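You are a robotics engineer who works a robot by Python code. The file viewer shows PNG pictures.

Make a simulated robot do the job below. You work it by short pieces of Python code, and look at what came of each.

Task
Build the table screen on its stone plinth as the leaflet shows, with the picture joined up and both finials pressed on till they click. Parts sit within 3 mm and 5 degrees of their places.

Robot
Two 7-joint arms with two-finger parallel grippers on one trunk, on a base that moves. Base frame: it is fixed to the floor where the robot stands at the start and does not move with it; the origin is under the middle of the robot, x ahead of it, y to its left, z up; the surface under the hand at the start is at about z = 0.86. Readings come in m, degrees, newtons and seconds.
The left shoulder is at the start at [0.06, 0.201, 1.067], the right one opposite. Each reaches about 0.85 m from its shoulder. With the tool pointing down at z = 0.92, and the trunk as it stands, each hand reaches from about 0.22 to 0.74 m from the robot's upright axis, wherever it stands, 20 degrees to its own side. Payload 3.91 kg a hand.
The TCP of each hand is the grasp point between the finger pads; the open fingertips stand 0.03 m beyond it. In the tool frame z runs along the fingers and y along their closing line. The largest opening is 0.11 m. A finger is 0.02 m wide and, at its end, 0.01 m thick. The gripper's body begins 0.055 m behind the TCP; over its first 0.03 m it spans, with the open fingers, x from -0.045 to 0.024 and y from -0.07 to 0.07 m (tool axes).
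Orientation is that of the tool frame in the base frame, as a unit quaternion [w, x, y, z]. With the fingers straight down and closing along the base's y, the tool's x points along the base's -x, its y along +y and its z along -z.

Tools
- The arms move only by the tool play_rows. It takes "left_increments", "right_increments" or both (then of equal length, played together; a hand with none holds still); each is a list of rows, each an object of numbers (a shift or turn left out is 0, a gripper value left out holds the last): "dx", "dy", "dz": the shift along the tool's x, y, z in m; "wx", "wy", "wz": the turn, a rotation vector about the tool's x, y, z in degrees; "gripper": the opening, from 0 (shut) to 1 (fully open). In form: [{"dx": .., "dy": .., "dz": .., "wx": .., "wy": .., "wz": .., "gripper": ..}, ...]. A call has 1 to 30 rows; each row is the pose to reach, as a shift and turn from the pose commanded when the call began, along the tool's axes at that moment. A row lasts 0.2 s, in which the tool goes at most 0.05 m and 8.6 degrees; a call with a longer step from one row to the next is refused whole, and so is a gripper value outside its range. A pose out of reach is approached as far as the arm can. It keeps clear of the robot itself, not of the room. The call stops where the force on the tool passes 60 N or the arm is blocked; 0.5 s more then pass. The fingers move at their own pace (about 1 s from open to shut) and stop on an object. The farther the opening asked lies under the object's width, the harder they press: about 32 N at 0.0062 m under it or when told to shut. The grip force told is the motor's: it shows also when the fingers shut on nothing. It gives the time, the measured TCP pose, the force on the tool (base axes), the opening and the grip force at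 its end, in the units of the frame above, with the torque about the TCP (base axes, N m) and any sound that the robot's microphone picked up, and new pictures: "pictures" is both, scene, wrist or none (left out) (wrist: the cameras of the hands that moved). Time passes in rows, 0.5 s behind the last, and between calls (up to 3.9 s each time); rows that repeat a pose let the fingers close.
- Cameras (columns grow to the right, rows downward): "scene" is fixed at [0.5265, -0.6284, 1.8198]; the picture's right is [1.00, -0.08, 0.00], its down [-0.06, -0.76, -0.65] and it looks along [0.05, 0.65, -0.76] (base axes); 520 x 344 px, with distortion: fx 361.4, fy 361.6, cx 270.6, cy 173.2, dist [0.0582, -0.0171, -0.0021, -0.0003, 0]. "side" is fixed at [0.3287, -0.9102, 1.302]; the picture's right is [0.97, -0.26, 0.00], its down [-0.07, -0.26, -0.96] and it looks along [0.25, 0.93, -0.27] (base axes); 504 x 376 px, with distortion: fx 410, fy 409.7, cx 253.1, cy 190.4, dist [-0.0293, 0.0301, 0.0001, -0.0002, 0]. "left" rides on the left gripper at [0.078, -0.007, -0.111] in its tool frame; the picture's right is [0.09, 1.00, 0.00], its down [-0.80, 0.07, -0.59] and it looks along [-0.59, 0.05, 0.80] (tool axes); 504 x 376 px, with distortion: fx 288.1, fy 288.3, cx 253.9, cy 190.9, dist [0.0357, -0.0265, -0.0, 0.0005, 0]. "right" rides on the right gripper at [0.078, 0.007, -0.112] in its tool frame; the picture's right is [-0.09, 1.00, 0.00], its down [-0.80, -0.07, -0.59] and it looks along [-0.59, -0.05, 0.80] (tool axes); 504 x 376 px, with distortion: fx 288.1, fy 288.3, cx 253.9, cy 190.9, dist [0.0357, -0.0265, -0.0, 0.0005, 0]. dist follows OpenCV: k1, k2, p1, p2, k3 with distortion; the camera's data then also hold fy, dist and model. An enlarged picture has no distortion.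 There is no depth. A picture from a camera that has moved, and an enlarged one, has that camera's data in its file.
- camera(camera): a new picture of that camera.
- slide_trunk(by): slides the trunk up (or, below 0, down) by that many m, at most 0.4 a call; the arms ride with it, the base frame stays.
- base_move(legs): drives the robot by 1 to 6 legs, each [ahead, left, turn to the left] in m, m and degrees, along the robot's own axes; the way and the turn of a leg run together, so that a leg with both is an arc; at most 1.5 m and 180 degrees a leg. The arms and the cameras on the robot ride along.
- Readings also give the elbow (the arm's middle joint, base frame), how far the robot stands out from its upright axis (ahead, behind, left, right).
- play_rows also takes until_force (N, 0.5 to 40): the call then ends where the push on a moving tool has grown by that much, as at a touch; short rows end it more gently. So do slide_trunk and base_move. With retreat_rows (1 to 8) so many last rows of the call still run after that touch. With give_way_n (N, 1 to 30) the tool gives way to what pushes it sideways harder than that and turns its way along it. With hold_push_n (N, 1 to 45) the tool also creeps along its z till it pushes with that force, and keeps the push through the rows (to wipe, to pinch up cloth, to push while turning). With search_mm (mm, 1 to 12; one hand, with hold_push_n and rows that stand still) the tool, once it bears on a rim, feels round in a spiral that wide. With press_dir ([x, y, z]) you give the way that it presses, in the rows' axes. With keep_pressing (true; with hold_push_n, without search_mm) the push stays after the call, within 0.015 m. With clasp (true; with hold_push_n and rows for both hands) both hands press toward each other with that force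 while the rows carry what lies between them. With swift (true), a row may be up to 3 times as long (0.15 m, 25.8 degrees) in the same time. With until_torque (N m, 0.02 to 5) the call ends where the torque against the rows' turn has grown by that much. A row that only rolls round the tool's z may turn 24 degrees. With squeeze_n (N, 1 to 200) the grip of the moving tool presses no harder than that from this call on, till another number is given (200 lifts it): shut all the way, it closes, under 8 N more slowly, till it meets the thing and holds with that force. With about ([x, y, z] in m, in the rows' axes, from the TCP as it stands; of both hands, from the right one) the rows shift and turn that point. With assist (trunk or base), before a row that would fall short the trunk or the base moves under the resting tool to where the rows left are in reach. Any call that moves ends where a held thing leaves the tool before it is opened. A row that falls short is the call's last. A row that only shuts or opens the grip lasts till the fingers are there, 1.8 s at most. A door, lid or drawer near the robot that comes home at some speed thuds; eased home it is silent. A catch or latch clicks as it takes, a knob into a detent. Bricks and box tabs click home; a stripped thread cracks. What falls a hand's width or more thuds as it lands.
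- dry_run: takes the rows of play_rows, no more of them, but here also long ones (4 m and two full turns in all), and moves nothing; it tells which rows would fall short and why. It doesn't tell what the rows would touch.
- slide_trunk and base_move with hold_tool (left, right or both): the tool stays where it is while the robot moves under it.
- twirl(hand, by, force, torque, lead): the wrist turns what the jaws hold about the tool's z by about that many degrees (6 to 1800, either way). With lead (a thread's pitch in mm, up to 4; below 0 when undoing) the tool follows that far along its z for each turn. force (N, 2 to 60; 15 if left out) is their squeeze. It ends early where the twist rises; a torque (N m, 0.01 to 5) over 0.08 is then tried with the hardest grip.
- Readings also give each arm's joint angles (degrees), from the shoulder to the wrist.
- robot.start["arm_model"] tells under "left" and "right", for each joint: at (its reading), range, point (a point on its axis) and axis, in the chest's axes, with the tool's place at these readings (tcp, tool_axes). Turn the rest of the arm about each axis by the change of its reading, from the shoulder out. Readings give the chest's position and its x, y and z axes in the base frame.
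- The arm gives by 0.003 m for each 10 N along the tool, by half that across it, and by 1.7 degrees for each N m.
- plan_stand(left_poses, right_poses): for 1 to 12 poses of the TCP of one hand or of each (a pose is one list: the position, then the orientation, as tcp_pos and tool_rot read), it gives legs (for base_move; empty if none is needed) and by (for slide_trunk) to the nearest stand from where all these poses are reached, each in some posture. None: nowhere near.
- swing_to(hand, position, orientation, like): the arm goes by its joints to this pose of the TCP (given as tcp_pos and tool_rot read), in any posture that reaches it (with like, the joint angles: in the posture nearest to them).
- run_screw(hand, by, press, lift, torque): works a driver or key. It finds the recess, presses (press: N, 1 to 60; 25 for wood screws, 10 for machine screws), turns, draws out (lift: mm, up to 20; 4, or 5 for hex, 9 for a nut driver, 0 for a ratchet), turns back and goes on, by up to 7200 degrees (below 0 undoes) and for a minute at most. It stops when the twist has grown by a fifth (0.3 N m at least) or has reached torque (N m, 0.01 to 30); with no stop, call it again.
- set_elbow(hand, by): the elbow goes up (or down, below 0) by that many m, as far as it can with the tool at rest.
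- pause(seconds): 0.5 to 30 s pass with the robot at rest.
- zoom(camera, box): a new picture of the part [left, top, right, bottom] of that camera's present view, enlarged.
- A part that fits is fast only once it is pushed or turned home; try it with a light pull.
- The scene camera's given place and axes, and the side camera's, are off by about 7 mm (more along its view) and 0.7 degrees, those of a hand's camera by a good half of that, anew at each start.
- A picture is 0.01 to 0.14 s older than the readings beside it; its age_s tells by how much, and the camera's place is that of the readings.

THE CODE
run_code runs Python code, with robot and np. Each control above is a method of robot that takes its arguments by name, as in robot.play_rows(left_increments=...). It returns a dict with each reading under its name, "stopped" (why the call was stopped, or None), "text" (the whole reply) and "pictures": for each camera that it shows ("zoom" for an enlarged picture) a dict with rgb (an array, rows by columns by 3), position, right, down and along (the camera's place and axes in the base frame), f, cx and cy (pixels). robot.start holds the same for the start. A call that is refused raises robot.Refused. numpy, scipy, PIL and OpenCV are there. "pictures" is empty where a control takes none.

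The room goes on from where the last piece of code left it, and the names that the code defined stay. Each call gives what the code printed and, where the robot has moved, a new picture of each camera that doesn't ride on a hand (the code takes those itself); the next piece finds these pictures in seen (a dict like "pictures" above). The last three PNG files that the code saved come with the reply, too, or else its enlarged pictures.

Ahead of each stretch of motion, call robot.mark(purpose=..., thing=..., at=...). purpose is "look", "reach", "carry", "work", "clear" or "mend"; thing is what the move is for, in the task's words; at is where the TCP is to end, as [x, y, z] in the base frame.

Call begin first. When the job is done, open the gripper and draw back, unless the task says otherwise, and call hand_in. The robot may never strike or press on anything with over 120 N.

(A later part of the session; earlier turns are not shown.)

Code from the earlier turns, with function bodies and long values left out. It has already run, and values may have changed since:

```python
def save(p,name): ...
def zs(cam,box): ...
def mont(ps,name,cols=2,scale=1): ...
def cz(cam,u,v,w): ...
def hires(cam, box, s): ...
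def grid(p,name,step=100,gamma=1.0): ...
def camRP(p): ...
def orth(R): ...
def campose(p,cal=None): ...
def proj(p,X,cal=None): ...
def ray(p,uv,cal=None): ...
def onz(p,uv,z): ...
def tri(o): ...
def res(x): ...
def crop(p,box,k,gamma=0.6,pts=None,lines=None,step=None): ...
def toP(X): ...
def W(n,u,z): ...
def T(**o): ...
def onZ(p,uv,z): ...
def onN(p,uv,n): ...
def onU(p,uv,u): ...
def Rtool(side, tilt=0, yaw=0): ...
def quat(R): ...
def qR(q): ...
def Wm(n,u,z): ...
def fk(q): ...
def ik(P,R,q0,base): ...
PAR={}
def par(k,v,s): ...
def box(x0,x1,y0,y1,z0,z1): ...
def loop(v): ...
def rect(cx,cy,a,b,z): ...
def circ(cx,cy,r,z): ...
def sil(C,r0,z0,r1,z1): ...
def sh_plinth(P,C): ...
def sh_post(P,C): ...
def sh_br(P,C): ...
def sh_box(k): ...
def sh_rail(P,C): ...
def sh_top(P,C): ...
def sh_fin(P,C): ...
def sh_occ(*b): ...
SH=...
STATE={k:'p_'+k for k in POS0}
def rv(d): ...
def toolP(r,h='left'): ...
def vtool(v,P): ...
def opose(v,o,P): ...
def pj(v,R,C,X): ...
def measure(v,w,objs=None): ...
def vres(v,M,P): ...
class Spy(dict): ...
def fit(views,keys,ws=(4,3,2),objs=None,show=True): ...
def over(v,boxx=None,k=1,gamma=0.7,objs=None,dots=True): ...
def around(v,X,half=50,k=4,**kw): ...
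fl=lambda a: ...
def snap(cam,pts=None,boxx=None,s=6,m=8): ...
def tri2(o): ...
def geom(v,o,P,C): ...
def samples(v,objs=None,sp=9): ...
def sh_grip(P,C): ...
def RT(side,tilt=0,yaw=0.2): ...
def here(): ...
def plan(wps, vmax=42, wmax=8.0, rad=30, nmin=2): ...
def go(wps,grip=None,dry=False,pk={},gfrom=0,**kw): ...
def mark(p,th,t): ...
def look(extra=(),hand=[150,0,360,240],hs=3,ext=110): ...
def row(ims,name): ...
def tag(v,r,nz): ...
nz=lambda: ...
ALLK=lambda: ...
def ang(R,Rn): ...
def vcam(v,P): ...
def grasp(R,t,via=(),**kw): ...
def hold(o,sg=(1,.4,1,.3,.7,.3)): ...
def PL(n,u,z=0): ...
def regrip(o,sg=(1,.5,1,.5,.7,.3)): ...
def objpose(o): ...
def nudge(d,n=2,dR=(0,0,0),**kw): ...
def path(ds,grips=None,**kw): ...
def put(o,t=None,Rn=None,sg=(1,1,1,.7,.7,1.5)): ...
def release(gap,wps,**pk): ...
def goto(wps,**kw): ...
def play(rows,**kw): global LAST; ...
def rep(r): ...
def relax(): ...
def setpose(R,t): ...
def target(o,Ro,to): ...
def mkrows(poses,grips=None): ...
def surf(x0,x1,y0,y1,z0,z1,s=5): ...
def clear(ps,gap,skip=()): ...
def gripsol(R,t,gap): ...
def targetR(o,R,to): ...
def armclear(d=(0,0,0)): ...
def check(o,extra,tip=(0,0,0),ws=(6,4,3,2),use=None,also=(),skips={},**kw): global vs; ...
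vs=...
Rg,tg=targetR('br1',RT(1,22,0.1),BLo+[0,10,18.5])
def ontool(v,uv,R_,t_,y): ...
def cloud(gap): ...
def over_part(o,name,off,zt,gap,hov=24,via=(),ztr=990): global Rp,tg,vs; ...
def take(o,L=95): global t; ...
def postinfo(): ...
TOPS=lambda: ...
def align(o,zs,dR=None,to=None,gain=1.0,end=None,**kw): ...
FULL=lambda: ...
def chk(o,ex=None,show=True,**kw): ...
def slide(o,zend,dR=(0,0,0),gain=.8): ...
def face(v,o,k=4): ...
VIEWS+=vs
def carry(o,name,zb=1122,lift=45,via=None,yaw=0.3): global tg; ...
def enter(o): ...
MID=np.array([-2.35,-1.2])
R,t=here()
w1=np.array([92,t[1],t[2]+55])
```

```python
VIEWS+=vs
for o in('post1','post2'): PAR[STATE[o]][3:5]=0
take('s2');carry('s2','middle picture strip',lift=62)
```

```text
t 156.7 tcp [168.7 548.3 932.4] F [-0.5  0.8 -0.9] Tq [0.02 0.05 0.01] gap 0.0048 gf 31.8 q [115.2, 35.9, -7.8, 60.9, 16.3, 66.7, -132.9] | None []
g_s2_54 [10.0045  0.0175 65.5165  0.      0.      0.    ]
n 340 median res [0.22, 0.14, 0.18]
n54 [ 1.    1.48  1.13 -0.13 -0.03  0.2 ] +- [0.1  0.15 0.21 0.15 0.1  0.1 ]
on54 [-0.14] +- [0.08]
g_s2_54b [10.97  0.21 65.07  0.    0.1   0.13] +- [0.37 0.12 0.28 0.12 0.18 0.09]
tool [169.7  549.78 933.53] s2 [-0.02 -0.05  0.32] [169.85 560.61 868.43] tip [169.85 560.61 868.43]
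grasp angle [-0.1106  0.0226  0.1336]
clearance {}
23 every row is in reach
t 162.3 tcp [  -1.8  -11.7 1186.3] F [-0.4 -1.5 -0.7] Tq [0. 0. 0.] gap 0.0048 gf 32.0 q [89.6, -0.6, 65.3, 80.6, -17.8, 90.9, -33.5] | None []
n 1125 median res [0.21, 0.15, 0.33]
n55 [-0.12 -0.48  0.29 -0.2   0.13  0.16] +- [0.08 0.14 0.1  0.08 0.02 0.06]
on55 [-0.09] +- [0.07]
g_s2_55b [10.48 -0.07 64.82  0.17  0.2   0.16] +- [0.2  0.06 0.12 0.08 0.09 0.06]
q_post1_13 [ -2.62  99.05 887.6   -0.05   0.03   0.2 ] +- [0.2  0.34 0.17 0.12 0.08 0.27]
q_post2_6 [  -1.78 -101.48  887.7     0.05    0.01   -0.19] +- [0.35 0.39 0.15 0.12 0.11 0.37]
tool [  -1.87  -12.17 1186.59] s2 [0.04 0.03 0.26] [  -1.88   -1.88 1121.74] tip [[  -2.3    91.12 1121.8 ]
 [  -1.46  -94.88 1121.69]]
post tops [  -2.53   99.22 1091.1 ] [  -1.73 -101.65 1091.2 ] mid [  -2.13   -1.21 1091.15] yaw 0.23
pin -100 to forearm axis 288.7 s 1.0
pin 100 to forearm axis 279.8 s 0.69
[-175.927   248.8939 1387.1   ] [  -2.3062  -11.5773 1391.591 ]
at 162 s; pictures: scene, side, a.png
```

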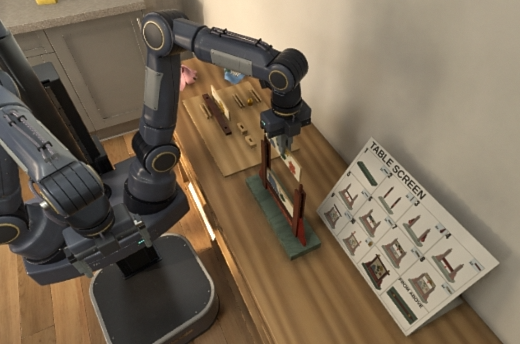

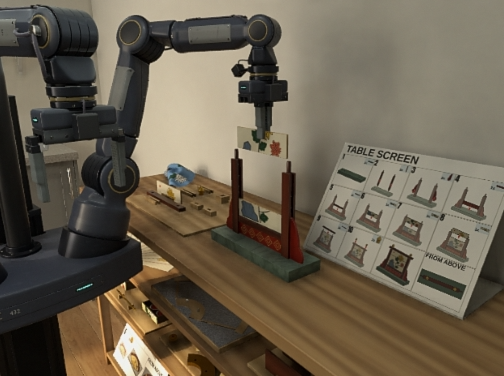

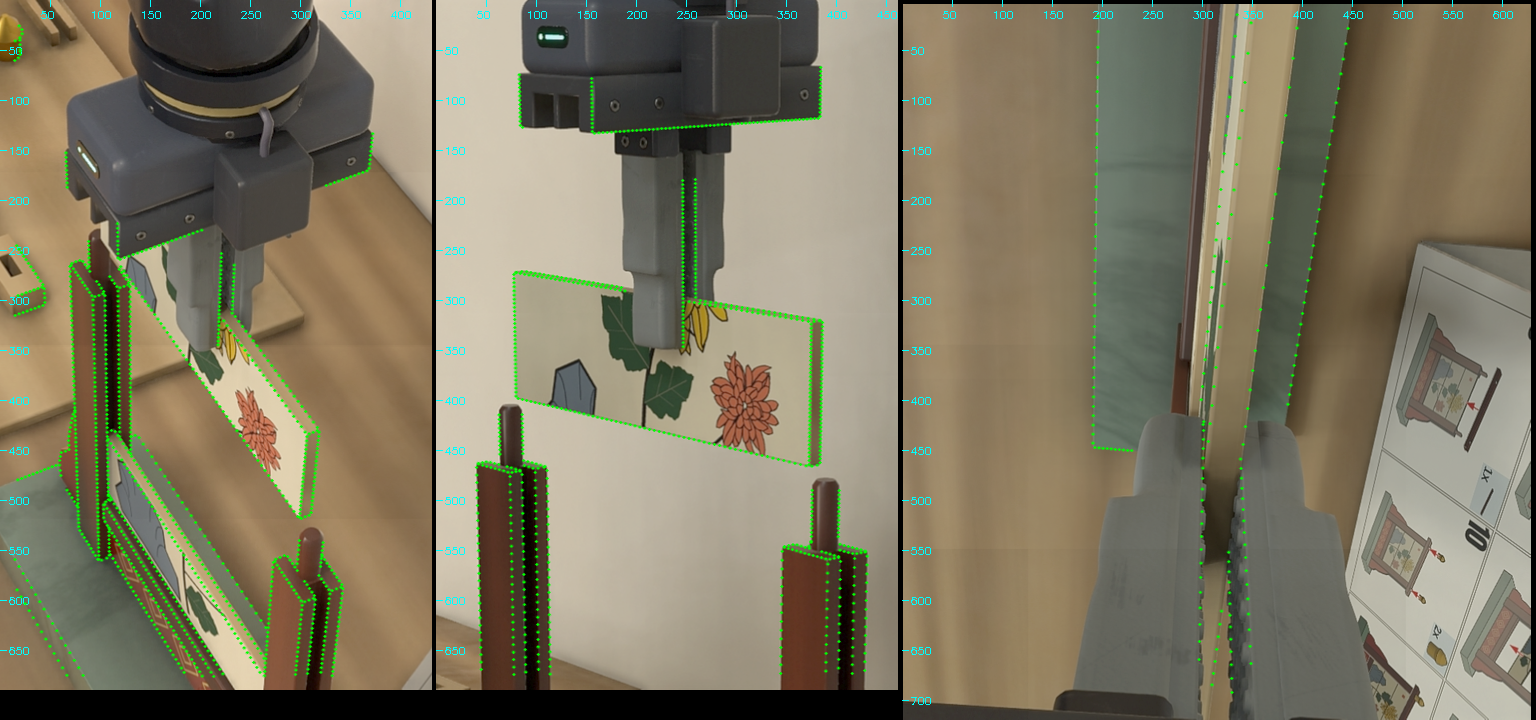

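```python
def enter(o,gain=.5):
    z0=objpose(o)[1][2]
    align(o,[z0-1,1118.5,1113,1105,1098,1094.5,1093.2],gain=gain);chk(o,show=False)
    R,t=objpose(o);a,b=postinfo();e=(a+b)[:2]/2-t[:2]
    if np.abs(e).max()>2.0: print('too far');return False
    z0=t[2]
    r=align(o,[z0-.3,min(z0-.8,1092.5),1091.6,1090.7,1089.3,1087,1083,1078],until_force=3);chk(o)
    R,t=objpose(o)
    return r['stopped'] is None and t[2]<1081 and np.abs(ang(R,np.eye(3))).max()<1.2
ok=enter('s2');print(ok)
if ok: slide('s2',985.3)
```

```text
post tops [  -2.53   99.22 1091.1 ] [  -1.73 -101.65 1091.2 ] mid [  -2.13   -1.21 1091.15] yaw 0.23
corr [-0.25  0.67] [ 0.    0.   -0.03]
t 164.0 tcp [  -3.1  -11.7 1158.2] F [-0.3  0.2 -1.1] Tq [ 0.    0.01 -0.01] gap 0.0048 gf 32.5 q [89.6, -0.5, 64.0, 85.5, -17.7, 85.7, -33.3] | None []
n 1050 median res [0.26, 0.16, 0.28]
n56 [ 0.27 -0.03  0.13 -0.16  0.05  0.1 ] +- [0.09 0.17 0.15 0.12 0.02 0.06]
on56 [-0.13] +- [0.08]
g_s2_56b [10.59 -0.03 64.74  0.22  0.19  0.06] +- [0.28 0.07 0.16 0.08 0.13 0.06]
q_post1_13 [ -2.69  99.01 887.64  -0.05   0.04   0.15] +- [0.19 0.34 0.19 0.15 0.1  0.28]
q_post2_6 [  -1.84 -101.52  887.73    0.07   -0.01   -0.24] +- [0.35 0.4  0.15 0.13 0.11 0.38]
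tool [  -2.78  -11.72 1158.33] s2 [0.09 0.15 0.29] [  -2.82   -1.24 1093.58] tip [[  -3.29   91.75 1093.73]
 [  -2.35  -94.24 1093.42]]
post tops [  -2.55   99.18 1091.14] [  -1.89 -101.78 1091.23] mid [  -2.22   -1.3  1091.18] yaw 0.19
post tops [  -2.55   99.18 1091.14] [  -1.89 -101.78 1091.23] mid [  -2.22   -1.3  1091.18] yaw 0.19
post tops [  -2.55   99.18 1091.14] [  -1.89 -101.78 1091.23] mid [  -2.22   -1.3  1091.18] yaw 0.19
corr [ 0.61 -0.06] [ 0.   0.  -0.1]
t 166.0 tcp [  -0.8  -12.1 1143.8] F [-1.   0.1  0.1] Tq [-0.01 -0.04  0.  ] gap 0.0048 gf 31.7 q [89.1, 0.7, 63.8, 87.5, -18.9, 83.4, -32.2] | None []
n 1008 median res [0.26, 0.18, 0.35]
n57 [-1.24 -0.88 -0.48 -0.14 -0.03  0.18] +- [0.1  0.18 0.15 0.12 0.03 0.06]
on57 [-0.16] +- [0.08]
g_s2_57b [10.62 -0.11 64.68  0.24  0.2   0.12] +- [0.27 0.07 0.16 0.08 0.13 0.06]
q_post1_13 [ -2.61  99.04 887.61  -0.04   0.02   0.12] +- [0.2  0.35 0.2  0.16 0.11 0.29]
q_post2_6 [  -1.81 -101.58  887.69    0.2     0.04   -0.25] +- [0.36 0.4  0.15 0.13 0.11 0.39]
tool [  -2.07  -12.96 1143.32] s2 [0.12 0.09 0.32] [  -2.12   -2.43 1078.62] tip [[  -2.64   90.57 1078.82]
 [  -1.59  -95.42 1078.42]]
post tops [  -2.56   99.19 1091.11] [  -1.65 -102.3  1091.19] mid [  -2.1    -1.56 1091.15] yaw 0.26
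True
post tops [  -2.56   99.19 1091.11] [  -1.65 -102.3  1091.19] mid [  -2.1    -1.56 1091.15] yaw 0.26
corr [-0.23  1.23] [0 0 0]
t 171.2 tcp [  -2.2  -11.1 1051.8] F [0.8 0.6 1.9] Tq [-0.02 -0.   -0.02] gap 0.0048 gf 31.7 q [88.5, 8.3, 63.7, 99.7, -27.4, 69.4, -25.1] | stopped in row 12 (left hand): the force on the tool changed by as much as was asked; the commanded pose now lies on the row's line, as far along as the tool got []
n 1478 median res [0.24, 0.2, 0.28]
n58 [-0.05 -0.45 -1.15 -0.11 -0.01  0.08] +- [0.11 0.19 0.18 0.12 0.04 0.06]
on58 [-0.13] +- [0.08]
g_s2_58b [10.62  0.29 64.92 -0.07  0.1   0.05] +- [1.   0.08 0.19 0.09 0.15 0.07]
q_post1_13 [ -2.59  99.03 887.61  -0.03  -0.01   0.12] +- [0.2  0.32 0.19 0.14 0.1  0.32]
q_post2_6 [  -1.7  -101.58  887.6    -0.04   -0.04    0.21] +- [0.22 0.27 0.14 0.1  0.08 0.23]
tool [  -2.29  -11.5  1050.65] s2 [ 0.05 -0.2   0.29] [ -1.94  -0.93 985.72] tip [[ -2.4   92.07 985.8 ]
 [ -1.47 -93.93 985.64]]
post tops [  -2.64   99.13 1091.11] [  -1.83 -101.43 1091.1 ] mid [  -2.24   -1.15 1091.1 ] yaw 0.23
at 171 s; pictures: scene, side, a.png
```

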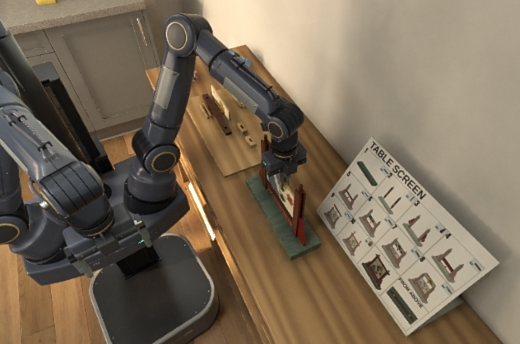

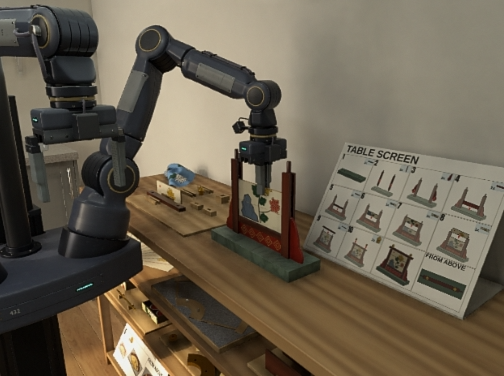

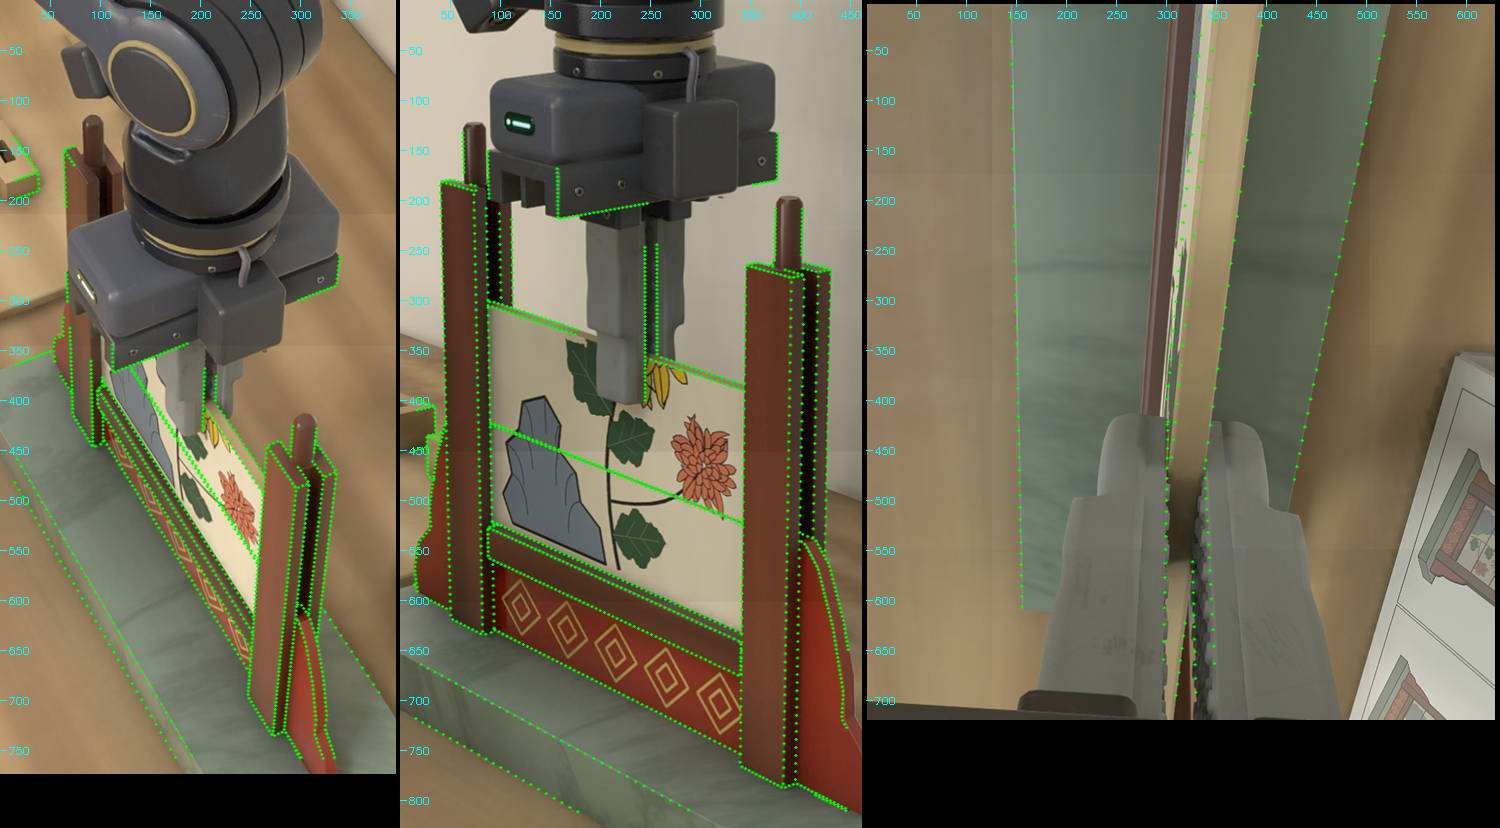

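```python
put('s2');relax();R,t=here()
w1=np.array([-68,t[1]+25,t[2]+55])
print(clear(plan([(R,t+[0,0,52]),(R,w1)],rad=22),22))
mark('clear','middle picture strip',w1)
release(22,[(R,t+[0,0,52]),(R,w1)],rad=22,vmax=30)
over_part('s3','top picture strip',0,930,22,hov=27,ztr=1015,via=[(R,(-68,170,1100))])
```

```text
clearance {('s2', 'fing'): (7.9, 0)}
7.9
t 173.5 tcp [ -66.9   14.9 1103.9] F [ 0.1 -0.1  0.5] Tq [-0.02 -0.    0.  ] gap 0.0216 gf 0.1 q [89.4, -16.4, 54.7, 105.8, -3.3, 71.9, -41.5] | None []
clearance {('s3', 'fing'): (8.3, 16), ('top', 'fing'): (19.0, 16), ('h3', 'fing'): (19.0, 16)}
17 every row is in reach
t 177.4 tcp [ 17.3 560.4 956.8] F [1.2 0.2 0.8] Tq [-0.01  0.    0.  ] gap 0.0216 gf 0.1 q [103.0, 24.6, -42.3, 90.5, 36.7, 62.2, -163.6] | None []
n 595 median res [0.18, 0.27, 0.39]
n60 [-0.96  1.69 -0.03 -0.15 -0.06  0.41] +- [0.07 0.19 0.19 0.13 0.06 0.03]
on60 [0.12] +- [0.08]
[ 16.359  562.0471 956.7708] [ 16.6912 560.385  956.9999] [-0.25 -0.12  0.33]
at 177 s; pictures: scene, side, a.png
```

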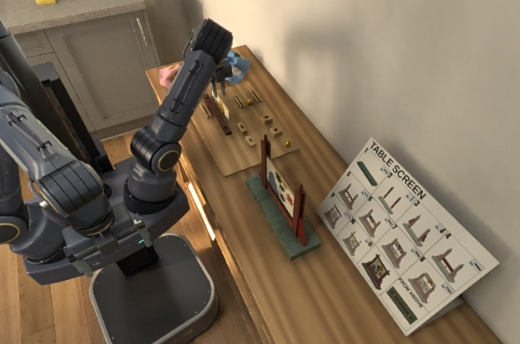

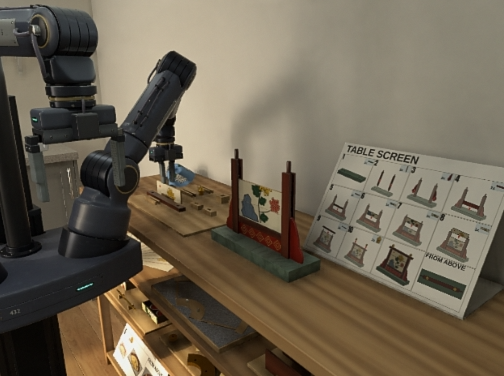

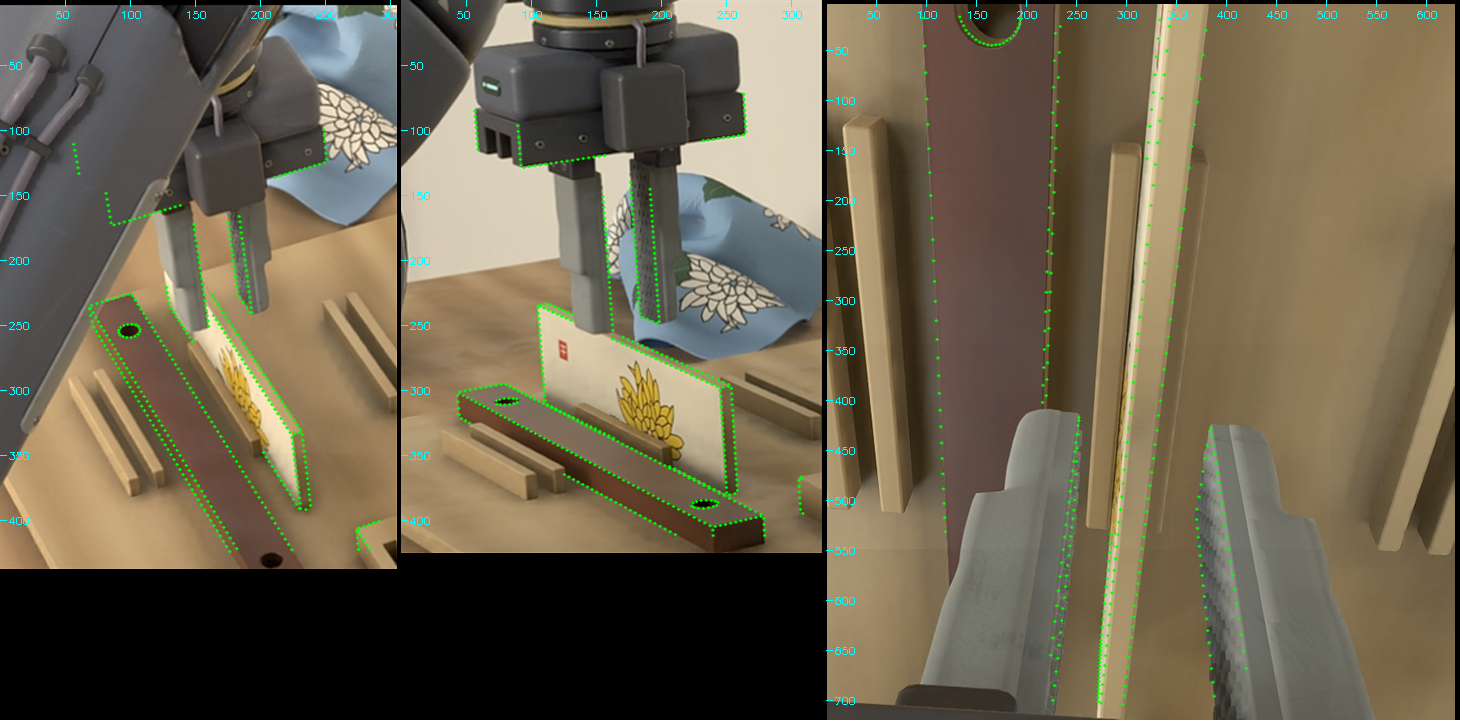

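```python
vtop=vs
for o in('post1','post2'): PAR[STATE[o]][3:5]=0
take('s3');carry('s3','top picture strip',lift=50)
R,t=objpose('s3');ok=False
if np.abs(t-[*MID,1122]).max()<3.5:
    ok=enter('s3');print(ok)
    if ok: slide('s3',1039.2)
```

```text
t 179.7 tcp [ 17.8 559.3 930.5] F [-1.6  0.5 -0.8] Tq [ 0.05  0.09 -0.06] gap 0.0048 gf 31.9 q [103.3, 27.2, -40.7, 91.8, 38.6, 58.8, -164.6] | None []
g_s3_61 [-0.0009  0.0905 61.7946  0.      0.      0.    ]
n 489 median res [0.15, 0.24, 0.21]
n61 [-0.21  0.9  -0.6   0.11  0.05  0.06] +- [0.08 0.14 0.2  0.14 0.08 0.05]
on61 [-0.14] +- [0.07]
g_s3_61b [-0.52 -0.27 61.4   0.42  0.04 -0.13] +- [0.37 0.1  0.25 0.1  0.18 0.07]
tool [ 17.63 560.18 929.9 ] s3 [0.09 0.43 0.45] [ 17.21 559.7  868.5 ] tip [ 17.21 559.7  868.5 ]
grasp angle [-0.0427 -0.2885 -0.1326]
clearance {}
22 every row is in reach
t 185.2 tcp [  -1.6   -1.8 1185.9] F [ 0.5 -0.4 -0.1] Tq [ 0.02  0.03 -0.02] gap 0.0048 gf 32.3 q [68.0, -2.4, 41.3, 82.3, -16.3, 90.0, -35.6] | None []
n 1193 median res [0.3, 0.21, 0.24]
n62 [-0.33 -0.01 -0.76 -0.09  0.23  0.05] +- [0.09 0.15 0.13 0.1  0.02 0.06]
on62 [-0.1] +- [0.07]
g_s3_62b [-0.65 -0.23 60.95  0.17  0.2  -0.09] +- [0.22 0.07 0.13 0.08 0.11 0.06]
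q_post1_13 [ -2.71  99.04 887.62  -0.02   0.03   0.01] +- [0.2  0.35 0.17 0.12 0.08 0.27]
q_post2_6 [  -1.83 -101.48  887.68    0.08   -0.02   -0.1 ] +- [0.34 0.39 0.15 0.13 0.11 0.36]
tool [  -1.96   -1.78 1185.14] s3 [0.08 0.12 0.39] [  -2.26   -2.57 1124.19] tip [[  -2.9    90.43 1124.32]
 [  -1.63  -95.56 1124.06]]
post tops [  -2.6    99.13 1091.12] [  -1.9  -101.76 1091.18] mid [  -2.25   -1.32 1091.15] yaw 0.2
pin -100 to forearm axis 290.7 s 1.0
pin 100 to forearm axis 279.0 s 0.74
[-188.1131  251.3637 1389.4   ] [  -1.7069   -1.3462 1390.1386]
post tops [  -2.6    99.13 1091.12] [  -1.9  -101.76 1091.18] mid [  -2.25   -1.32 1091.15] yaw 0.2
corr [0.01 1.25] [ 0.    0.   -0.19]
t 187.1 tcp [  -2.7   -0.1 1151.6] F [ 0.1  0.1 -1. ] Tq [-0.02 -0.01  0.  ] gap 0.0048 gf 32.4 q [68.1, -2.1, 39.9, 87.9, -16.3, 84.1, -35.4] | None []
n 1107 median res [0.24, 0.2, 0.24]
n63 [-0.55 -0.2   1.08 -0.13  0.13  0.13] +- [0.09 0.17 0.15 0.13 0.02 0.06]
on63 [-0.11] +- [0.07]
g_s3_63b [-0.74 -0.26 60.84  0.13  0.31 -0.01] +- [0.27 0.07 0.15 0.08 0.14 0.06]
q_post1_13 [ -2.64  99.08 887.64  -0.02   0.01  -0.05] +- [0.21 0.36 0.2  0.16 0.11 0.28]
q_post2_6 [  -1.68 -101.52  887.65    0.01   -0.01   -0.06] +- [0.35 0.4  0.15 0.13 0.11 0.37]
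tool [  -3.2    -0.26 1152.68] s3 [0.08 0.07 0.4 ] [  -3.52   -1.24 1091.84] tip [[  -4.17   91.76 1091.96]
 [  -2.88  -94.24 1091.71]]
post tops [  -2.6    99.14 1091.14] [  -1.72 -101.54 1091.15] mid [  -2.16   -1.2  1091.15] yaw 0.25
post tops [  -2.6    99.14 1091.14] [  -1.72 -101.54 1091.15] mid [  -2.16   -1.2  1091.15] yaw 0.25
post tops [  -2.6    99.14 1091.14] [  -1.72 -101.54 1091.15] mid [  -2.16   -1.2  1091.15] yaw 0.25
corr [1.36 0.04] [ 0.    0.   -0.15]
t 189.2 tcp [  -1.3   -0.1 1139.3] F [ 0.4 -0.5  0.4] Tq [0.01 0.03 0.02] gap 0.0048 gf 31.6 q [68.1, -1.7, 39.3, 89.7, -16.5, 82.0, -35.9] | None []
n 1059 median res [0.28, 0.2, 0.21]
n64 [-0.45 -0.2  -0.15 -0.1   0.12  0.04] +- [0.09 0.16 0.15 0.12 0.02 0.06]
on64 [-0.1] +- [0.07]
g_s3_64b [-0.84 -0.35 60.96  0.2   0.19  0.02] +- [0.27 0.07 0.16 0.07 0.13 0.06]
q_post1_13 [ -2.7   99.03 887.6   -0.02   0.03  -0.16] +- [0.2  0.36 0.2  0.16 0.12 0.29]
q_post2_6 [  -1.8  -101.53  887.71    0.04   -0.08   -0.04] +- [0.35 0.4  0.15 0.13 0.11 0.37]
tool [  -1.71   -0.29 1139.15] s3 [ 0.18  0.25 -0.13] [  -2.26   -1.14 1078.19] tip [[  -2.04   91.86 1078.48]
 [  -2.47  -94.13 1077.9 ]]
post tops [  -2.58   99.11 1091.1 ] [  -2.09 -101.67 1091.21] mid [  -2.33   -1.28 1091.15] yaw 0.14
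True
post tops [  -2.58   99.11 1091.1 ] [  -2.09 -101.67 1091.21] mid [  -2.33   -1.28 1091.15] yaw 0.14
corr [-0.09 -0.06] [0 0 0]
t 192.3 tcp [  -1.5   -1.4 1100.7] F [0.2 0.9 1.5] Tq [-0.04 -0.02 -0.02] gap 0.0048 gf 32.5 q [67.8, 0.3, 38.2, 94.9, -18.0, 75.3, -34.6] | stopped in row 9 (left hand): the force on the tool changed by as much as was asked; the commanded pose now lies on the row's line, as far along as the tool got []
n 1642 median res [0.25, 0.23, 0.29]
n65 [ 0.11 -0.2  -0.05 -0.06  0.05 -0.02] +- [0.1  0.19 0.18 0.13 0.03 0.06]
on65 [-0.1] +- [0.08]
g_s3_65b [-0.72 -0.38 61.15  0.74  0.33  0.1 ] +- [0.89 0.08 0.18 0.09 0.16 0.07]
q_post1_13 [ -2.64  99.02 887.68   0.02   0.16  -0.44] +- [0.19 0.32 0.18 0.18 0.13 0.29]
q_post2_6 [  -1.72 -101.68  887.66    0.06   -0.03    0.14] +- [0.22 0.27 0.15 0.09 0.08 0.23]
tool [  -1.37   -1.6  1100.65] s3 [ 0.2   0.75 -0.28] [  -1.91   -2.44 1039.5 ] tip [[  -1.45   90.55 1039.83]
 [  -2.36  -95.44 1039.17]]
post tops [  -2.06   98.94 1091.18] [  -1.84 -101.9  1091.16] mid [  -1.95   -1.48 1091.17] yaw 0.06
at 192 s; pictures: scene, side, a.png
```

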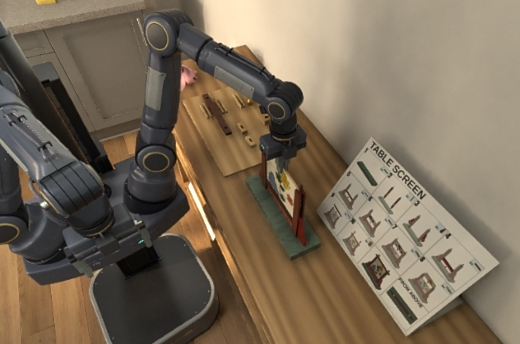

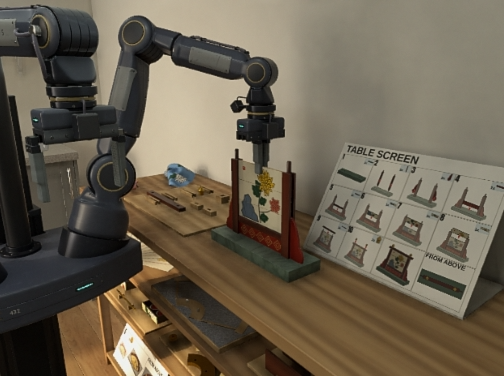

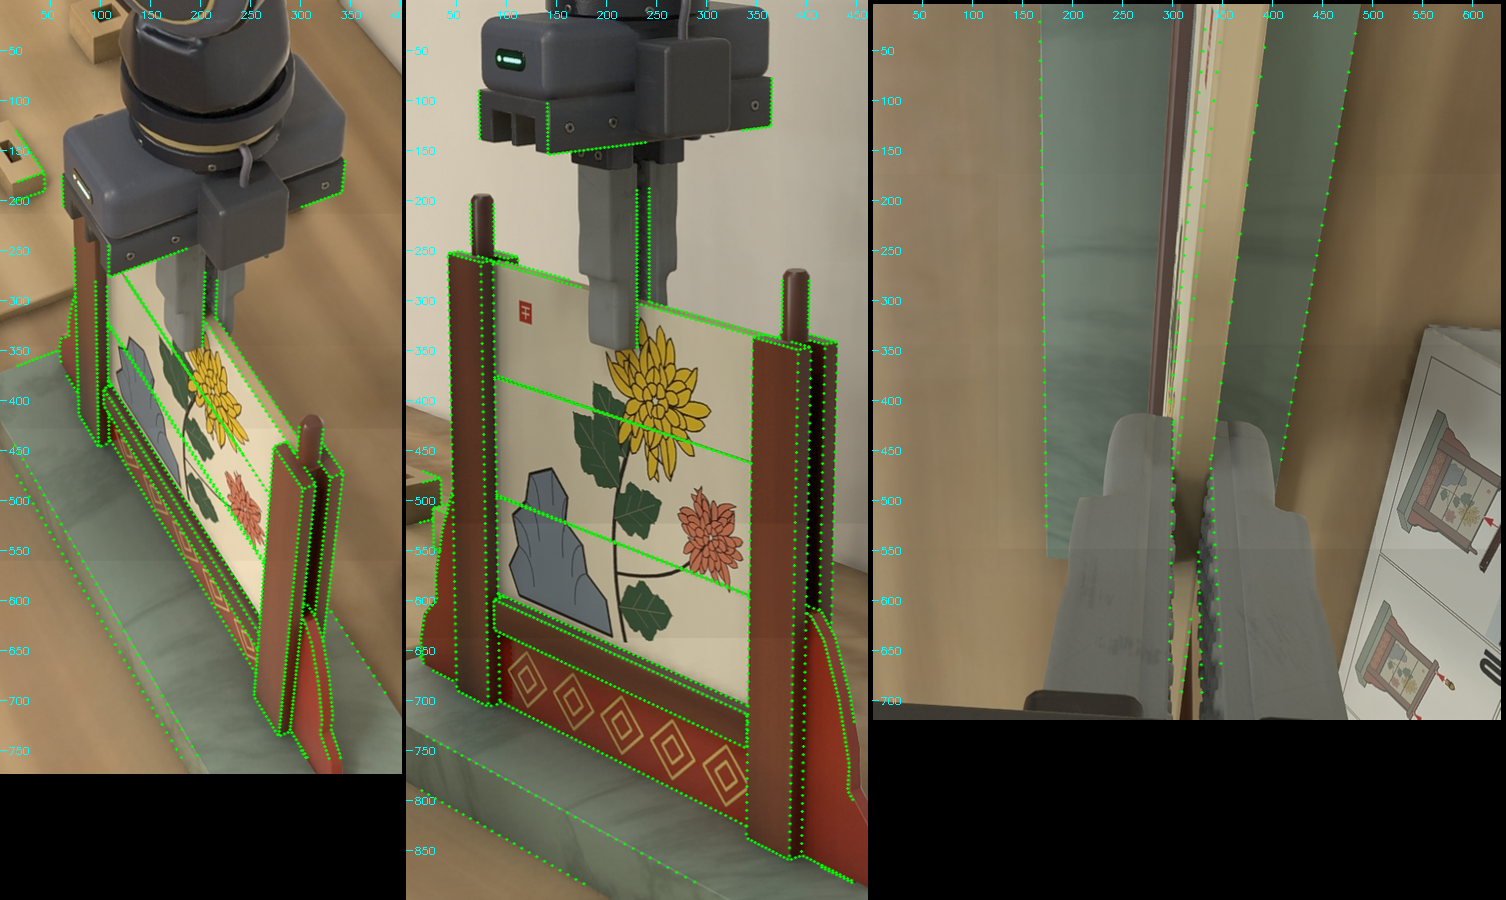

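```python
def vz(v,uv,z):
    R,C=vcam(v,PAR);d=R@np.array([(uv[0]-v['cx'])/v['f'],(uv[1]-v['cy'])/v['f'],1]);return np.round(C+d*(z-C[2])/d[2],1)
for uv in [(56,511),(81,513),(260,526),(282,528),(17,122),(58,124)]: print(vz(vtop[2],uv,878),vz(vtop[2],uv,880))
tv=[snap(c,[(-60,390,860),(-60,670,890),(180,230,860),(180,670,900)]) for c in('scene','side')]
fit(tv+VIEWS,['p_top','p_fin1','p_fin2','d_fin','d_top'],ws=(3,2))
row([over(v,k=1.3) for v in tv],'a.png')
```

```text
[-45.7 514.6 878. ] [-45.2 515.9 880. ]
[-39.3 514.6 878. ] [-38.8 515.9 880. ]
[  7. 515. 878.] [  7.  516.4 880. ]
[ 12.8 515.  878. ] [ 12.8 516.3 880. ]
[-46.2 605.3 878. ] [-45.6 605.7 880. ]
[-38.2 605.7 878. ] [-37.7 606.1 880. ]
n 14465 median res [0.14, 0.24, 0.14, 0.16, 0.13, 0.16, 0.11, 0.2, 0.11, 0.05, 0.42, 0.17, 0.15, 0.2, 0.13, 0.13, 0.14, 0.22, 0.13, 0.16, 0.18, 0.18, 0.18, 0.24, 0.31, 0.14, 0.14, 0.19, 0.2, 0.34, 0.29, 0.12, 0.27, 0.42, 0.14, 0.2, 0.14, 0.36, 0.22, 0.12, 0.35]
p_top [-16.88 526.45 868.34  -0.01  -0.     0.26] +- [0.04 0.07 0.09 0.02 0.02 0.02]
p_fin1 [156.64 244.54 868.02  -0.    -0.     0.  ] +- [0.16 0.19 0.15 0.02 0.02 2.  ]
p_fin2 [129.14 524.48 867.94   0.    -0.    -0.01] +- [0.09 0.11 0.12 0.02 0.02 1.94]
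d_fin [ 9.41 14.   11.48 18.12 32.  ] +- [0.08 1.5  0.09 0.14 1.5 ]
d_top [ 23.85 260.2   12.68 100.19   5.63] +- [0.07 0.15 0.09 0.09 0.05]
at 192 s; pictures: none, as the robot has not moved
```

```python
for k,o in(('ha','apron'),('h1','s1'),('h2','s2'),('h3','s3')):
    SH[k]=sh_occ(-10.5,10.5,-45,45,0,11);PAR['p_'+k][:]=PAR['p_'+o]*[1,1,1,0,0,1]
put('s3');relax();R,t=here()
w1=np.array([t[0],t[1]+30,1168])
mark('clear','top picture strip',w1)
release(40,[(R,t+[0,0,50]),(R,w1)],rad=22,vmax=30)
over_part('top','top rail',-27,900,40,hov=22,ztr=990,via=[(R,(-10,170,1165))])
```

```text
t 194.3 tcp [  -1.4   29.9 1169.1] F [ 0.7 -0.6 -0.8] Tq [0.   0.   0.03] gap 0.0397 gf 0.3 q [68.4, -7.2, 33.7, 88.5, -12.3, 85.9, -43.0] | None []
clearance {('post1', 'fing'): (19.0, 1), ('top', 'fing'): (8.1, 15), ('ha', 'fing'): (5.5, 15), ('h3', 'fing'): (5.8, 15)}
16 every row is in reach
t 198.8 tcp [-15.3 500.4 922.9] F [-0.  -0.1 -0.5] Tq [-0.01  0.01  0.02] gap 0.0397 gf 0.1 q [90.6, 20.6, -48.6, 107.1, 39.5, 50.8, -166.5] | None []
n 362 median res [0.13, 0.26, 0.09]
n67 [ 0.14  0.68 -1.69 -0.05 -0.08 -0.06] +- [0.07 0.18 0.22 0.15 0.1  0.05]
on67 [0.06] +- [0.07]
[-15.1729 501.0728 921.2053] [-16.7624 499.4547 922.0066] [ 0.11 -0.11  0.19]
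at 199 s; pictures: scene, side, a.png
```

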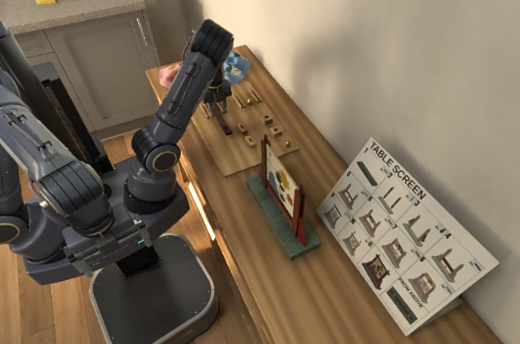

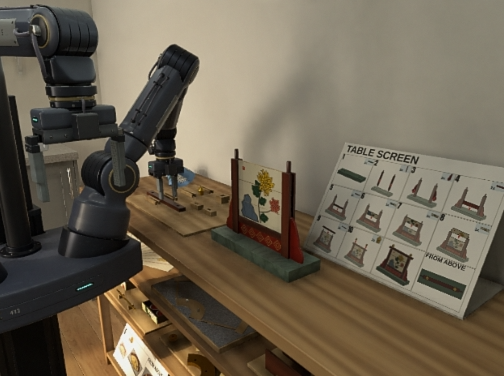

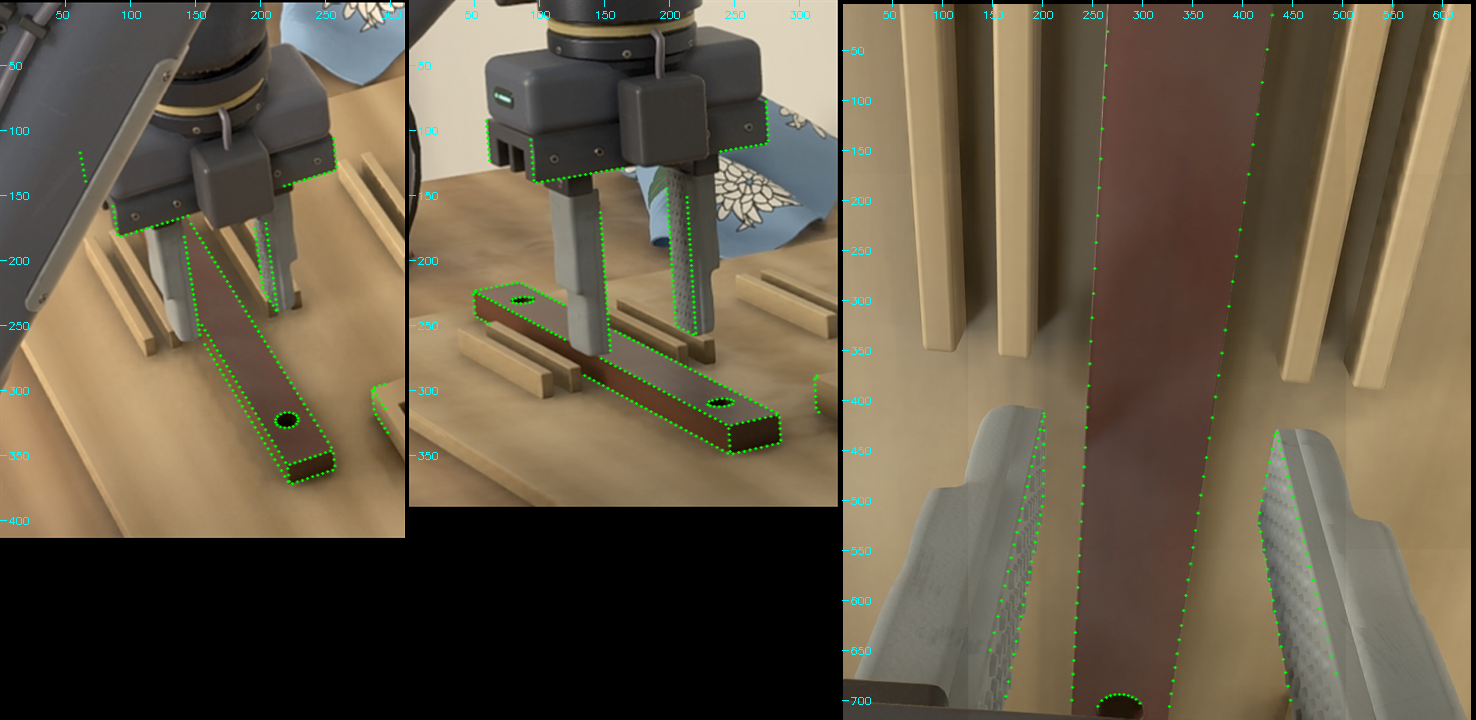

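```python
for o in('post1','post2'): PAR[STATE[o]][3:5]=0
TOPS=lambda:[PL(0,135,170),PL(0,135,260),PL(0,-135,170),PL(0,-135,260)]
tg[:2]+=0.3*(here()[1][:2]-tg[:2])
take('top',130);carry('top','top rail',zb=1123,lift=45,via=(-8,290,1175))
```

```text
t 200.7 tcp [-17.4 498.7 900.7] F [-0.7  0.5  0.8] Tq [-0.01  0.03 -0.01] gap 0.023 gf 31.9 q [93.8, 22.5, -44.1, 108.2, 41.3, 47.5, -167.9] | None []
g_top_68 [26.5143 -0.4789 31.6617  0.      0.      0.    ]
n 297 median res [0.16, 0.11, 0.12]
n68 [ 0.51  0.24 -0.15 -0.04  0.06 -0.08] +- [0.15 0.37 0.24 0.17 0.11 0.1 ]
on68 [-0.16] +- [0.09]
g_top_68b [26.99  0.07 31.99  0.2  -0.11  0.22] +- [0.4  0.1  0.28 0.35 0.18 0.08]
tool [-16.92 498.92 900.55] top [-0.07  0.32  0.22] [-17.13 525.94 868.59] tip [-17.13 525.94 868.59]
grasp angle [ 0.1258 -0.2001  0.2162]
clearance {}
22 every row is in reach
t 206.2 tcp [  -1.7  -28.1 1155.8] F [ 0.9 -0.2 -0.4] Tq [-0.05 -0.02 -0.02] gap 0.023 gf 32.3 q [61.2, 3.1, 39.7, 83.6, -20.6, 86.5, -29.4] | None []
n 1260 median res [0.21, 0.18, 0.27]
n69 [-0.98 -1.73  0.46  0.06 -0.11 -0.12] +- [0.09 0.16 0.23 0.11 0.02 0.05]
on69 [-0.01] +- [0.06]
g_top_69b [27.71  0.14 33.01 -0.04 -0.21  0.14] +- [0.21 0.06 0.24 0.18 0.11 0.05]
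q_post1_13 [ -2.64  98.99 887.61   0.03  -0.05  -0.51] +- [0.19 0.34 0.18 0.15 0.1  0.26]
q_post2_6 [  -1.76 -101.43  887.66   -0.01    0.04   -0.13] +- [0.31 0.39 0.17 0.13 0.12 0.33]
tool [  -2.71  -29.78 1156.26] top [-0.08 -0.09  0.25] [  -2.73   -1.98 1123.32] tip [[  -3.13   91.02 1123.2 ]
 [  -2.33  -94.98 1123.44]]
post tops [  -2.81   98.88 1091.11] [  -1.61 -101.4  1091.16] mid [  -2.21   -1.26 1091.14] yaw 0.34
pin -100 to forearm axis 254.2 s 1.0
pin 100 to forearm axis 258.7 s 0.69
[-158.4929  243.158  1380.9   ] [  -2.8785  -30.3226 1361.2612]
at 206 s; pictures: scene, side, a.png
```

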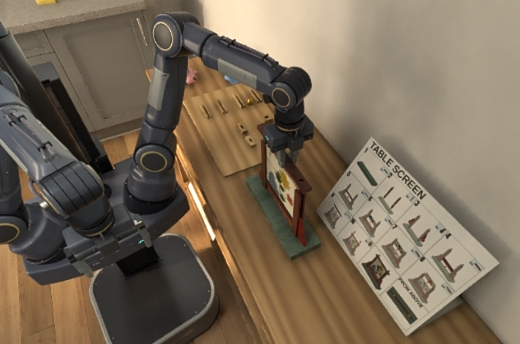

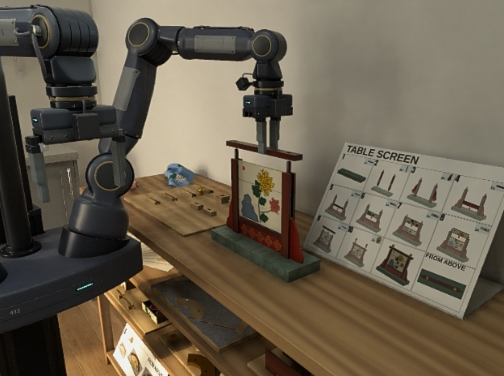

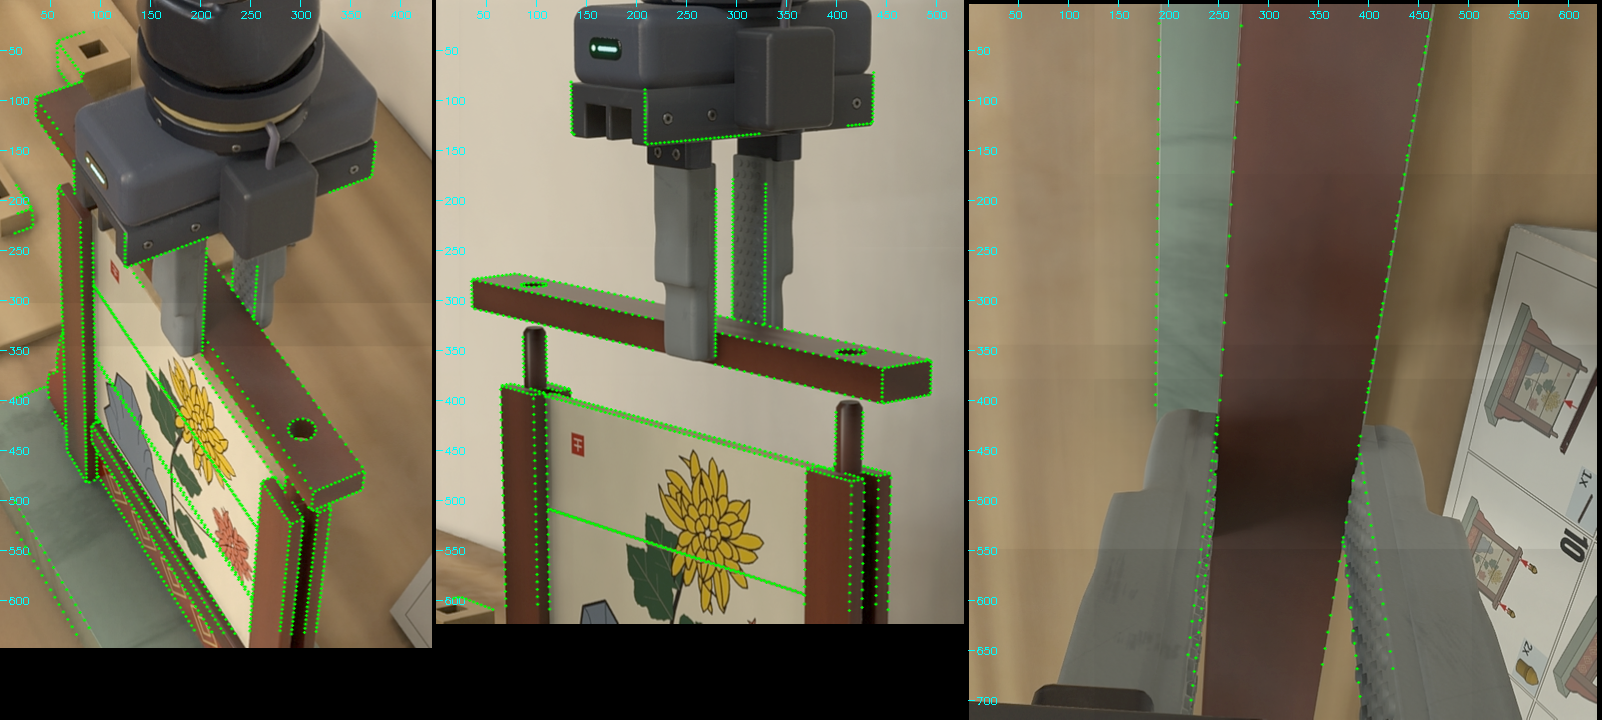

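```python
align('top',[1122,1120,1118,1116.5,1115,1112,1107,1102,1097,1094,1092.2,1091,1090,1089,1088],gain=.8,until_force=5);chk('top')
row([over(v,dots=False) for v in vs],'a.png')
```

```text
post tops [  -2.81   98.88 1091.11] [  -1.61 -101.4  1091.16] mid [  -2.21   -1.26 1091.14] yaw 0.34
corr [0.52 0.72] [0.   0.   0.09]
t 209.8 tcp [  -2.1  -28.1 1123.2] F [ 0.4 -0.2 -0.4] Tq [-0.02 -0.06  0.03] gap 0.023 gf 31.4 q [61.5, 3.8, 38.4, 88.5, -21.0, 80.9, -29.1] | stopped in row 15 (left hand): the force on the tool changed by as much as was asked; the commanded pose now lies on the row's line, as far along as the tool got []
n 1057 median res [0.19, 0.17, 0.24]
n70 [-0.42 -0.03  0.21 -0.09  0.15 -0.15] +- [0.09 0.15 0.15 0.11 0.03 0.06]
on70 [-0.05] +- [0.06]
g_top_70b [27.19  0.02 31.97 -0.19 -0.09  0.09] +- [0.2  0.06 0.18 0.2  0.11 0.06]
q_post1_13 [ -2.63  99.07 887.65  -0.13  -0.16  -0.42] +- [0.2  0.35 0.29 0.18 0.12 0.29]
q_post2_6 [  -1.78 -101.39  887.62   -0.07   -0.09   -0.09] +- [0.32 0.4  0.3  0.15 0.16 0.35]
tool [  -2.51  -28.15 1123.41] top [-0.03 -0.07  0.26] [  -2.72   -0.92 1091.48] tip [[  -3.15   92.08 1091.42]
 [  -2.29  -93.92 1091.53]]
post tops [  -3.19   99.55 1091.15] [  -2.1  -101.15 1091.12] mid [  -2.65   -0.8  1091.13] yaw 0.31
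at 210 s; pictures: scene, side, a.png
```

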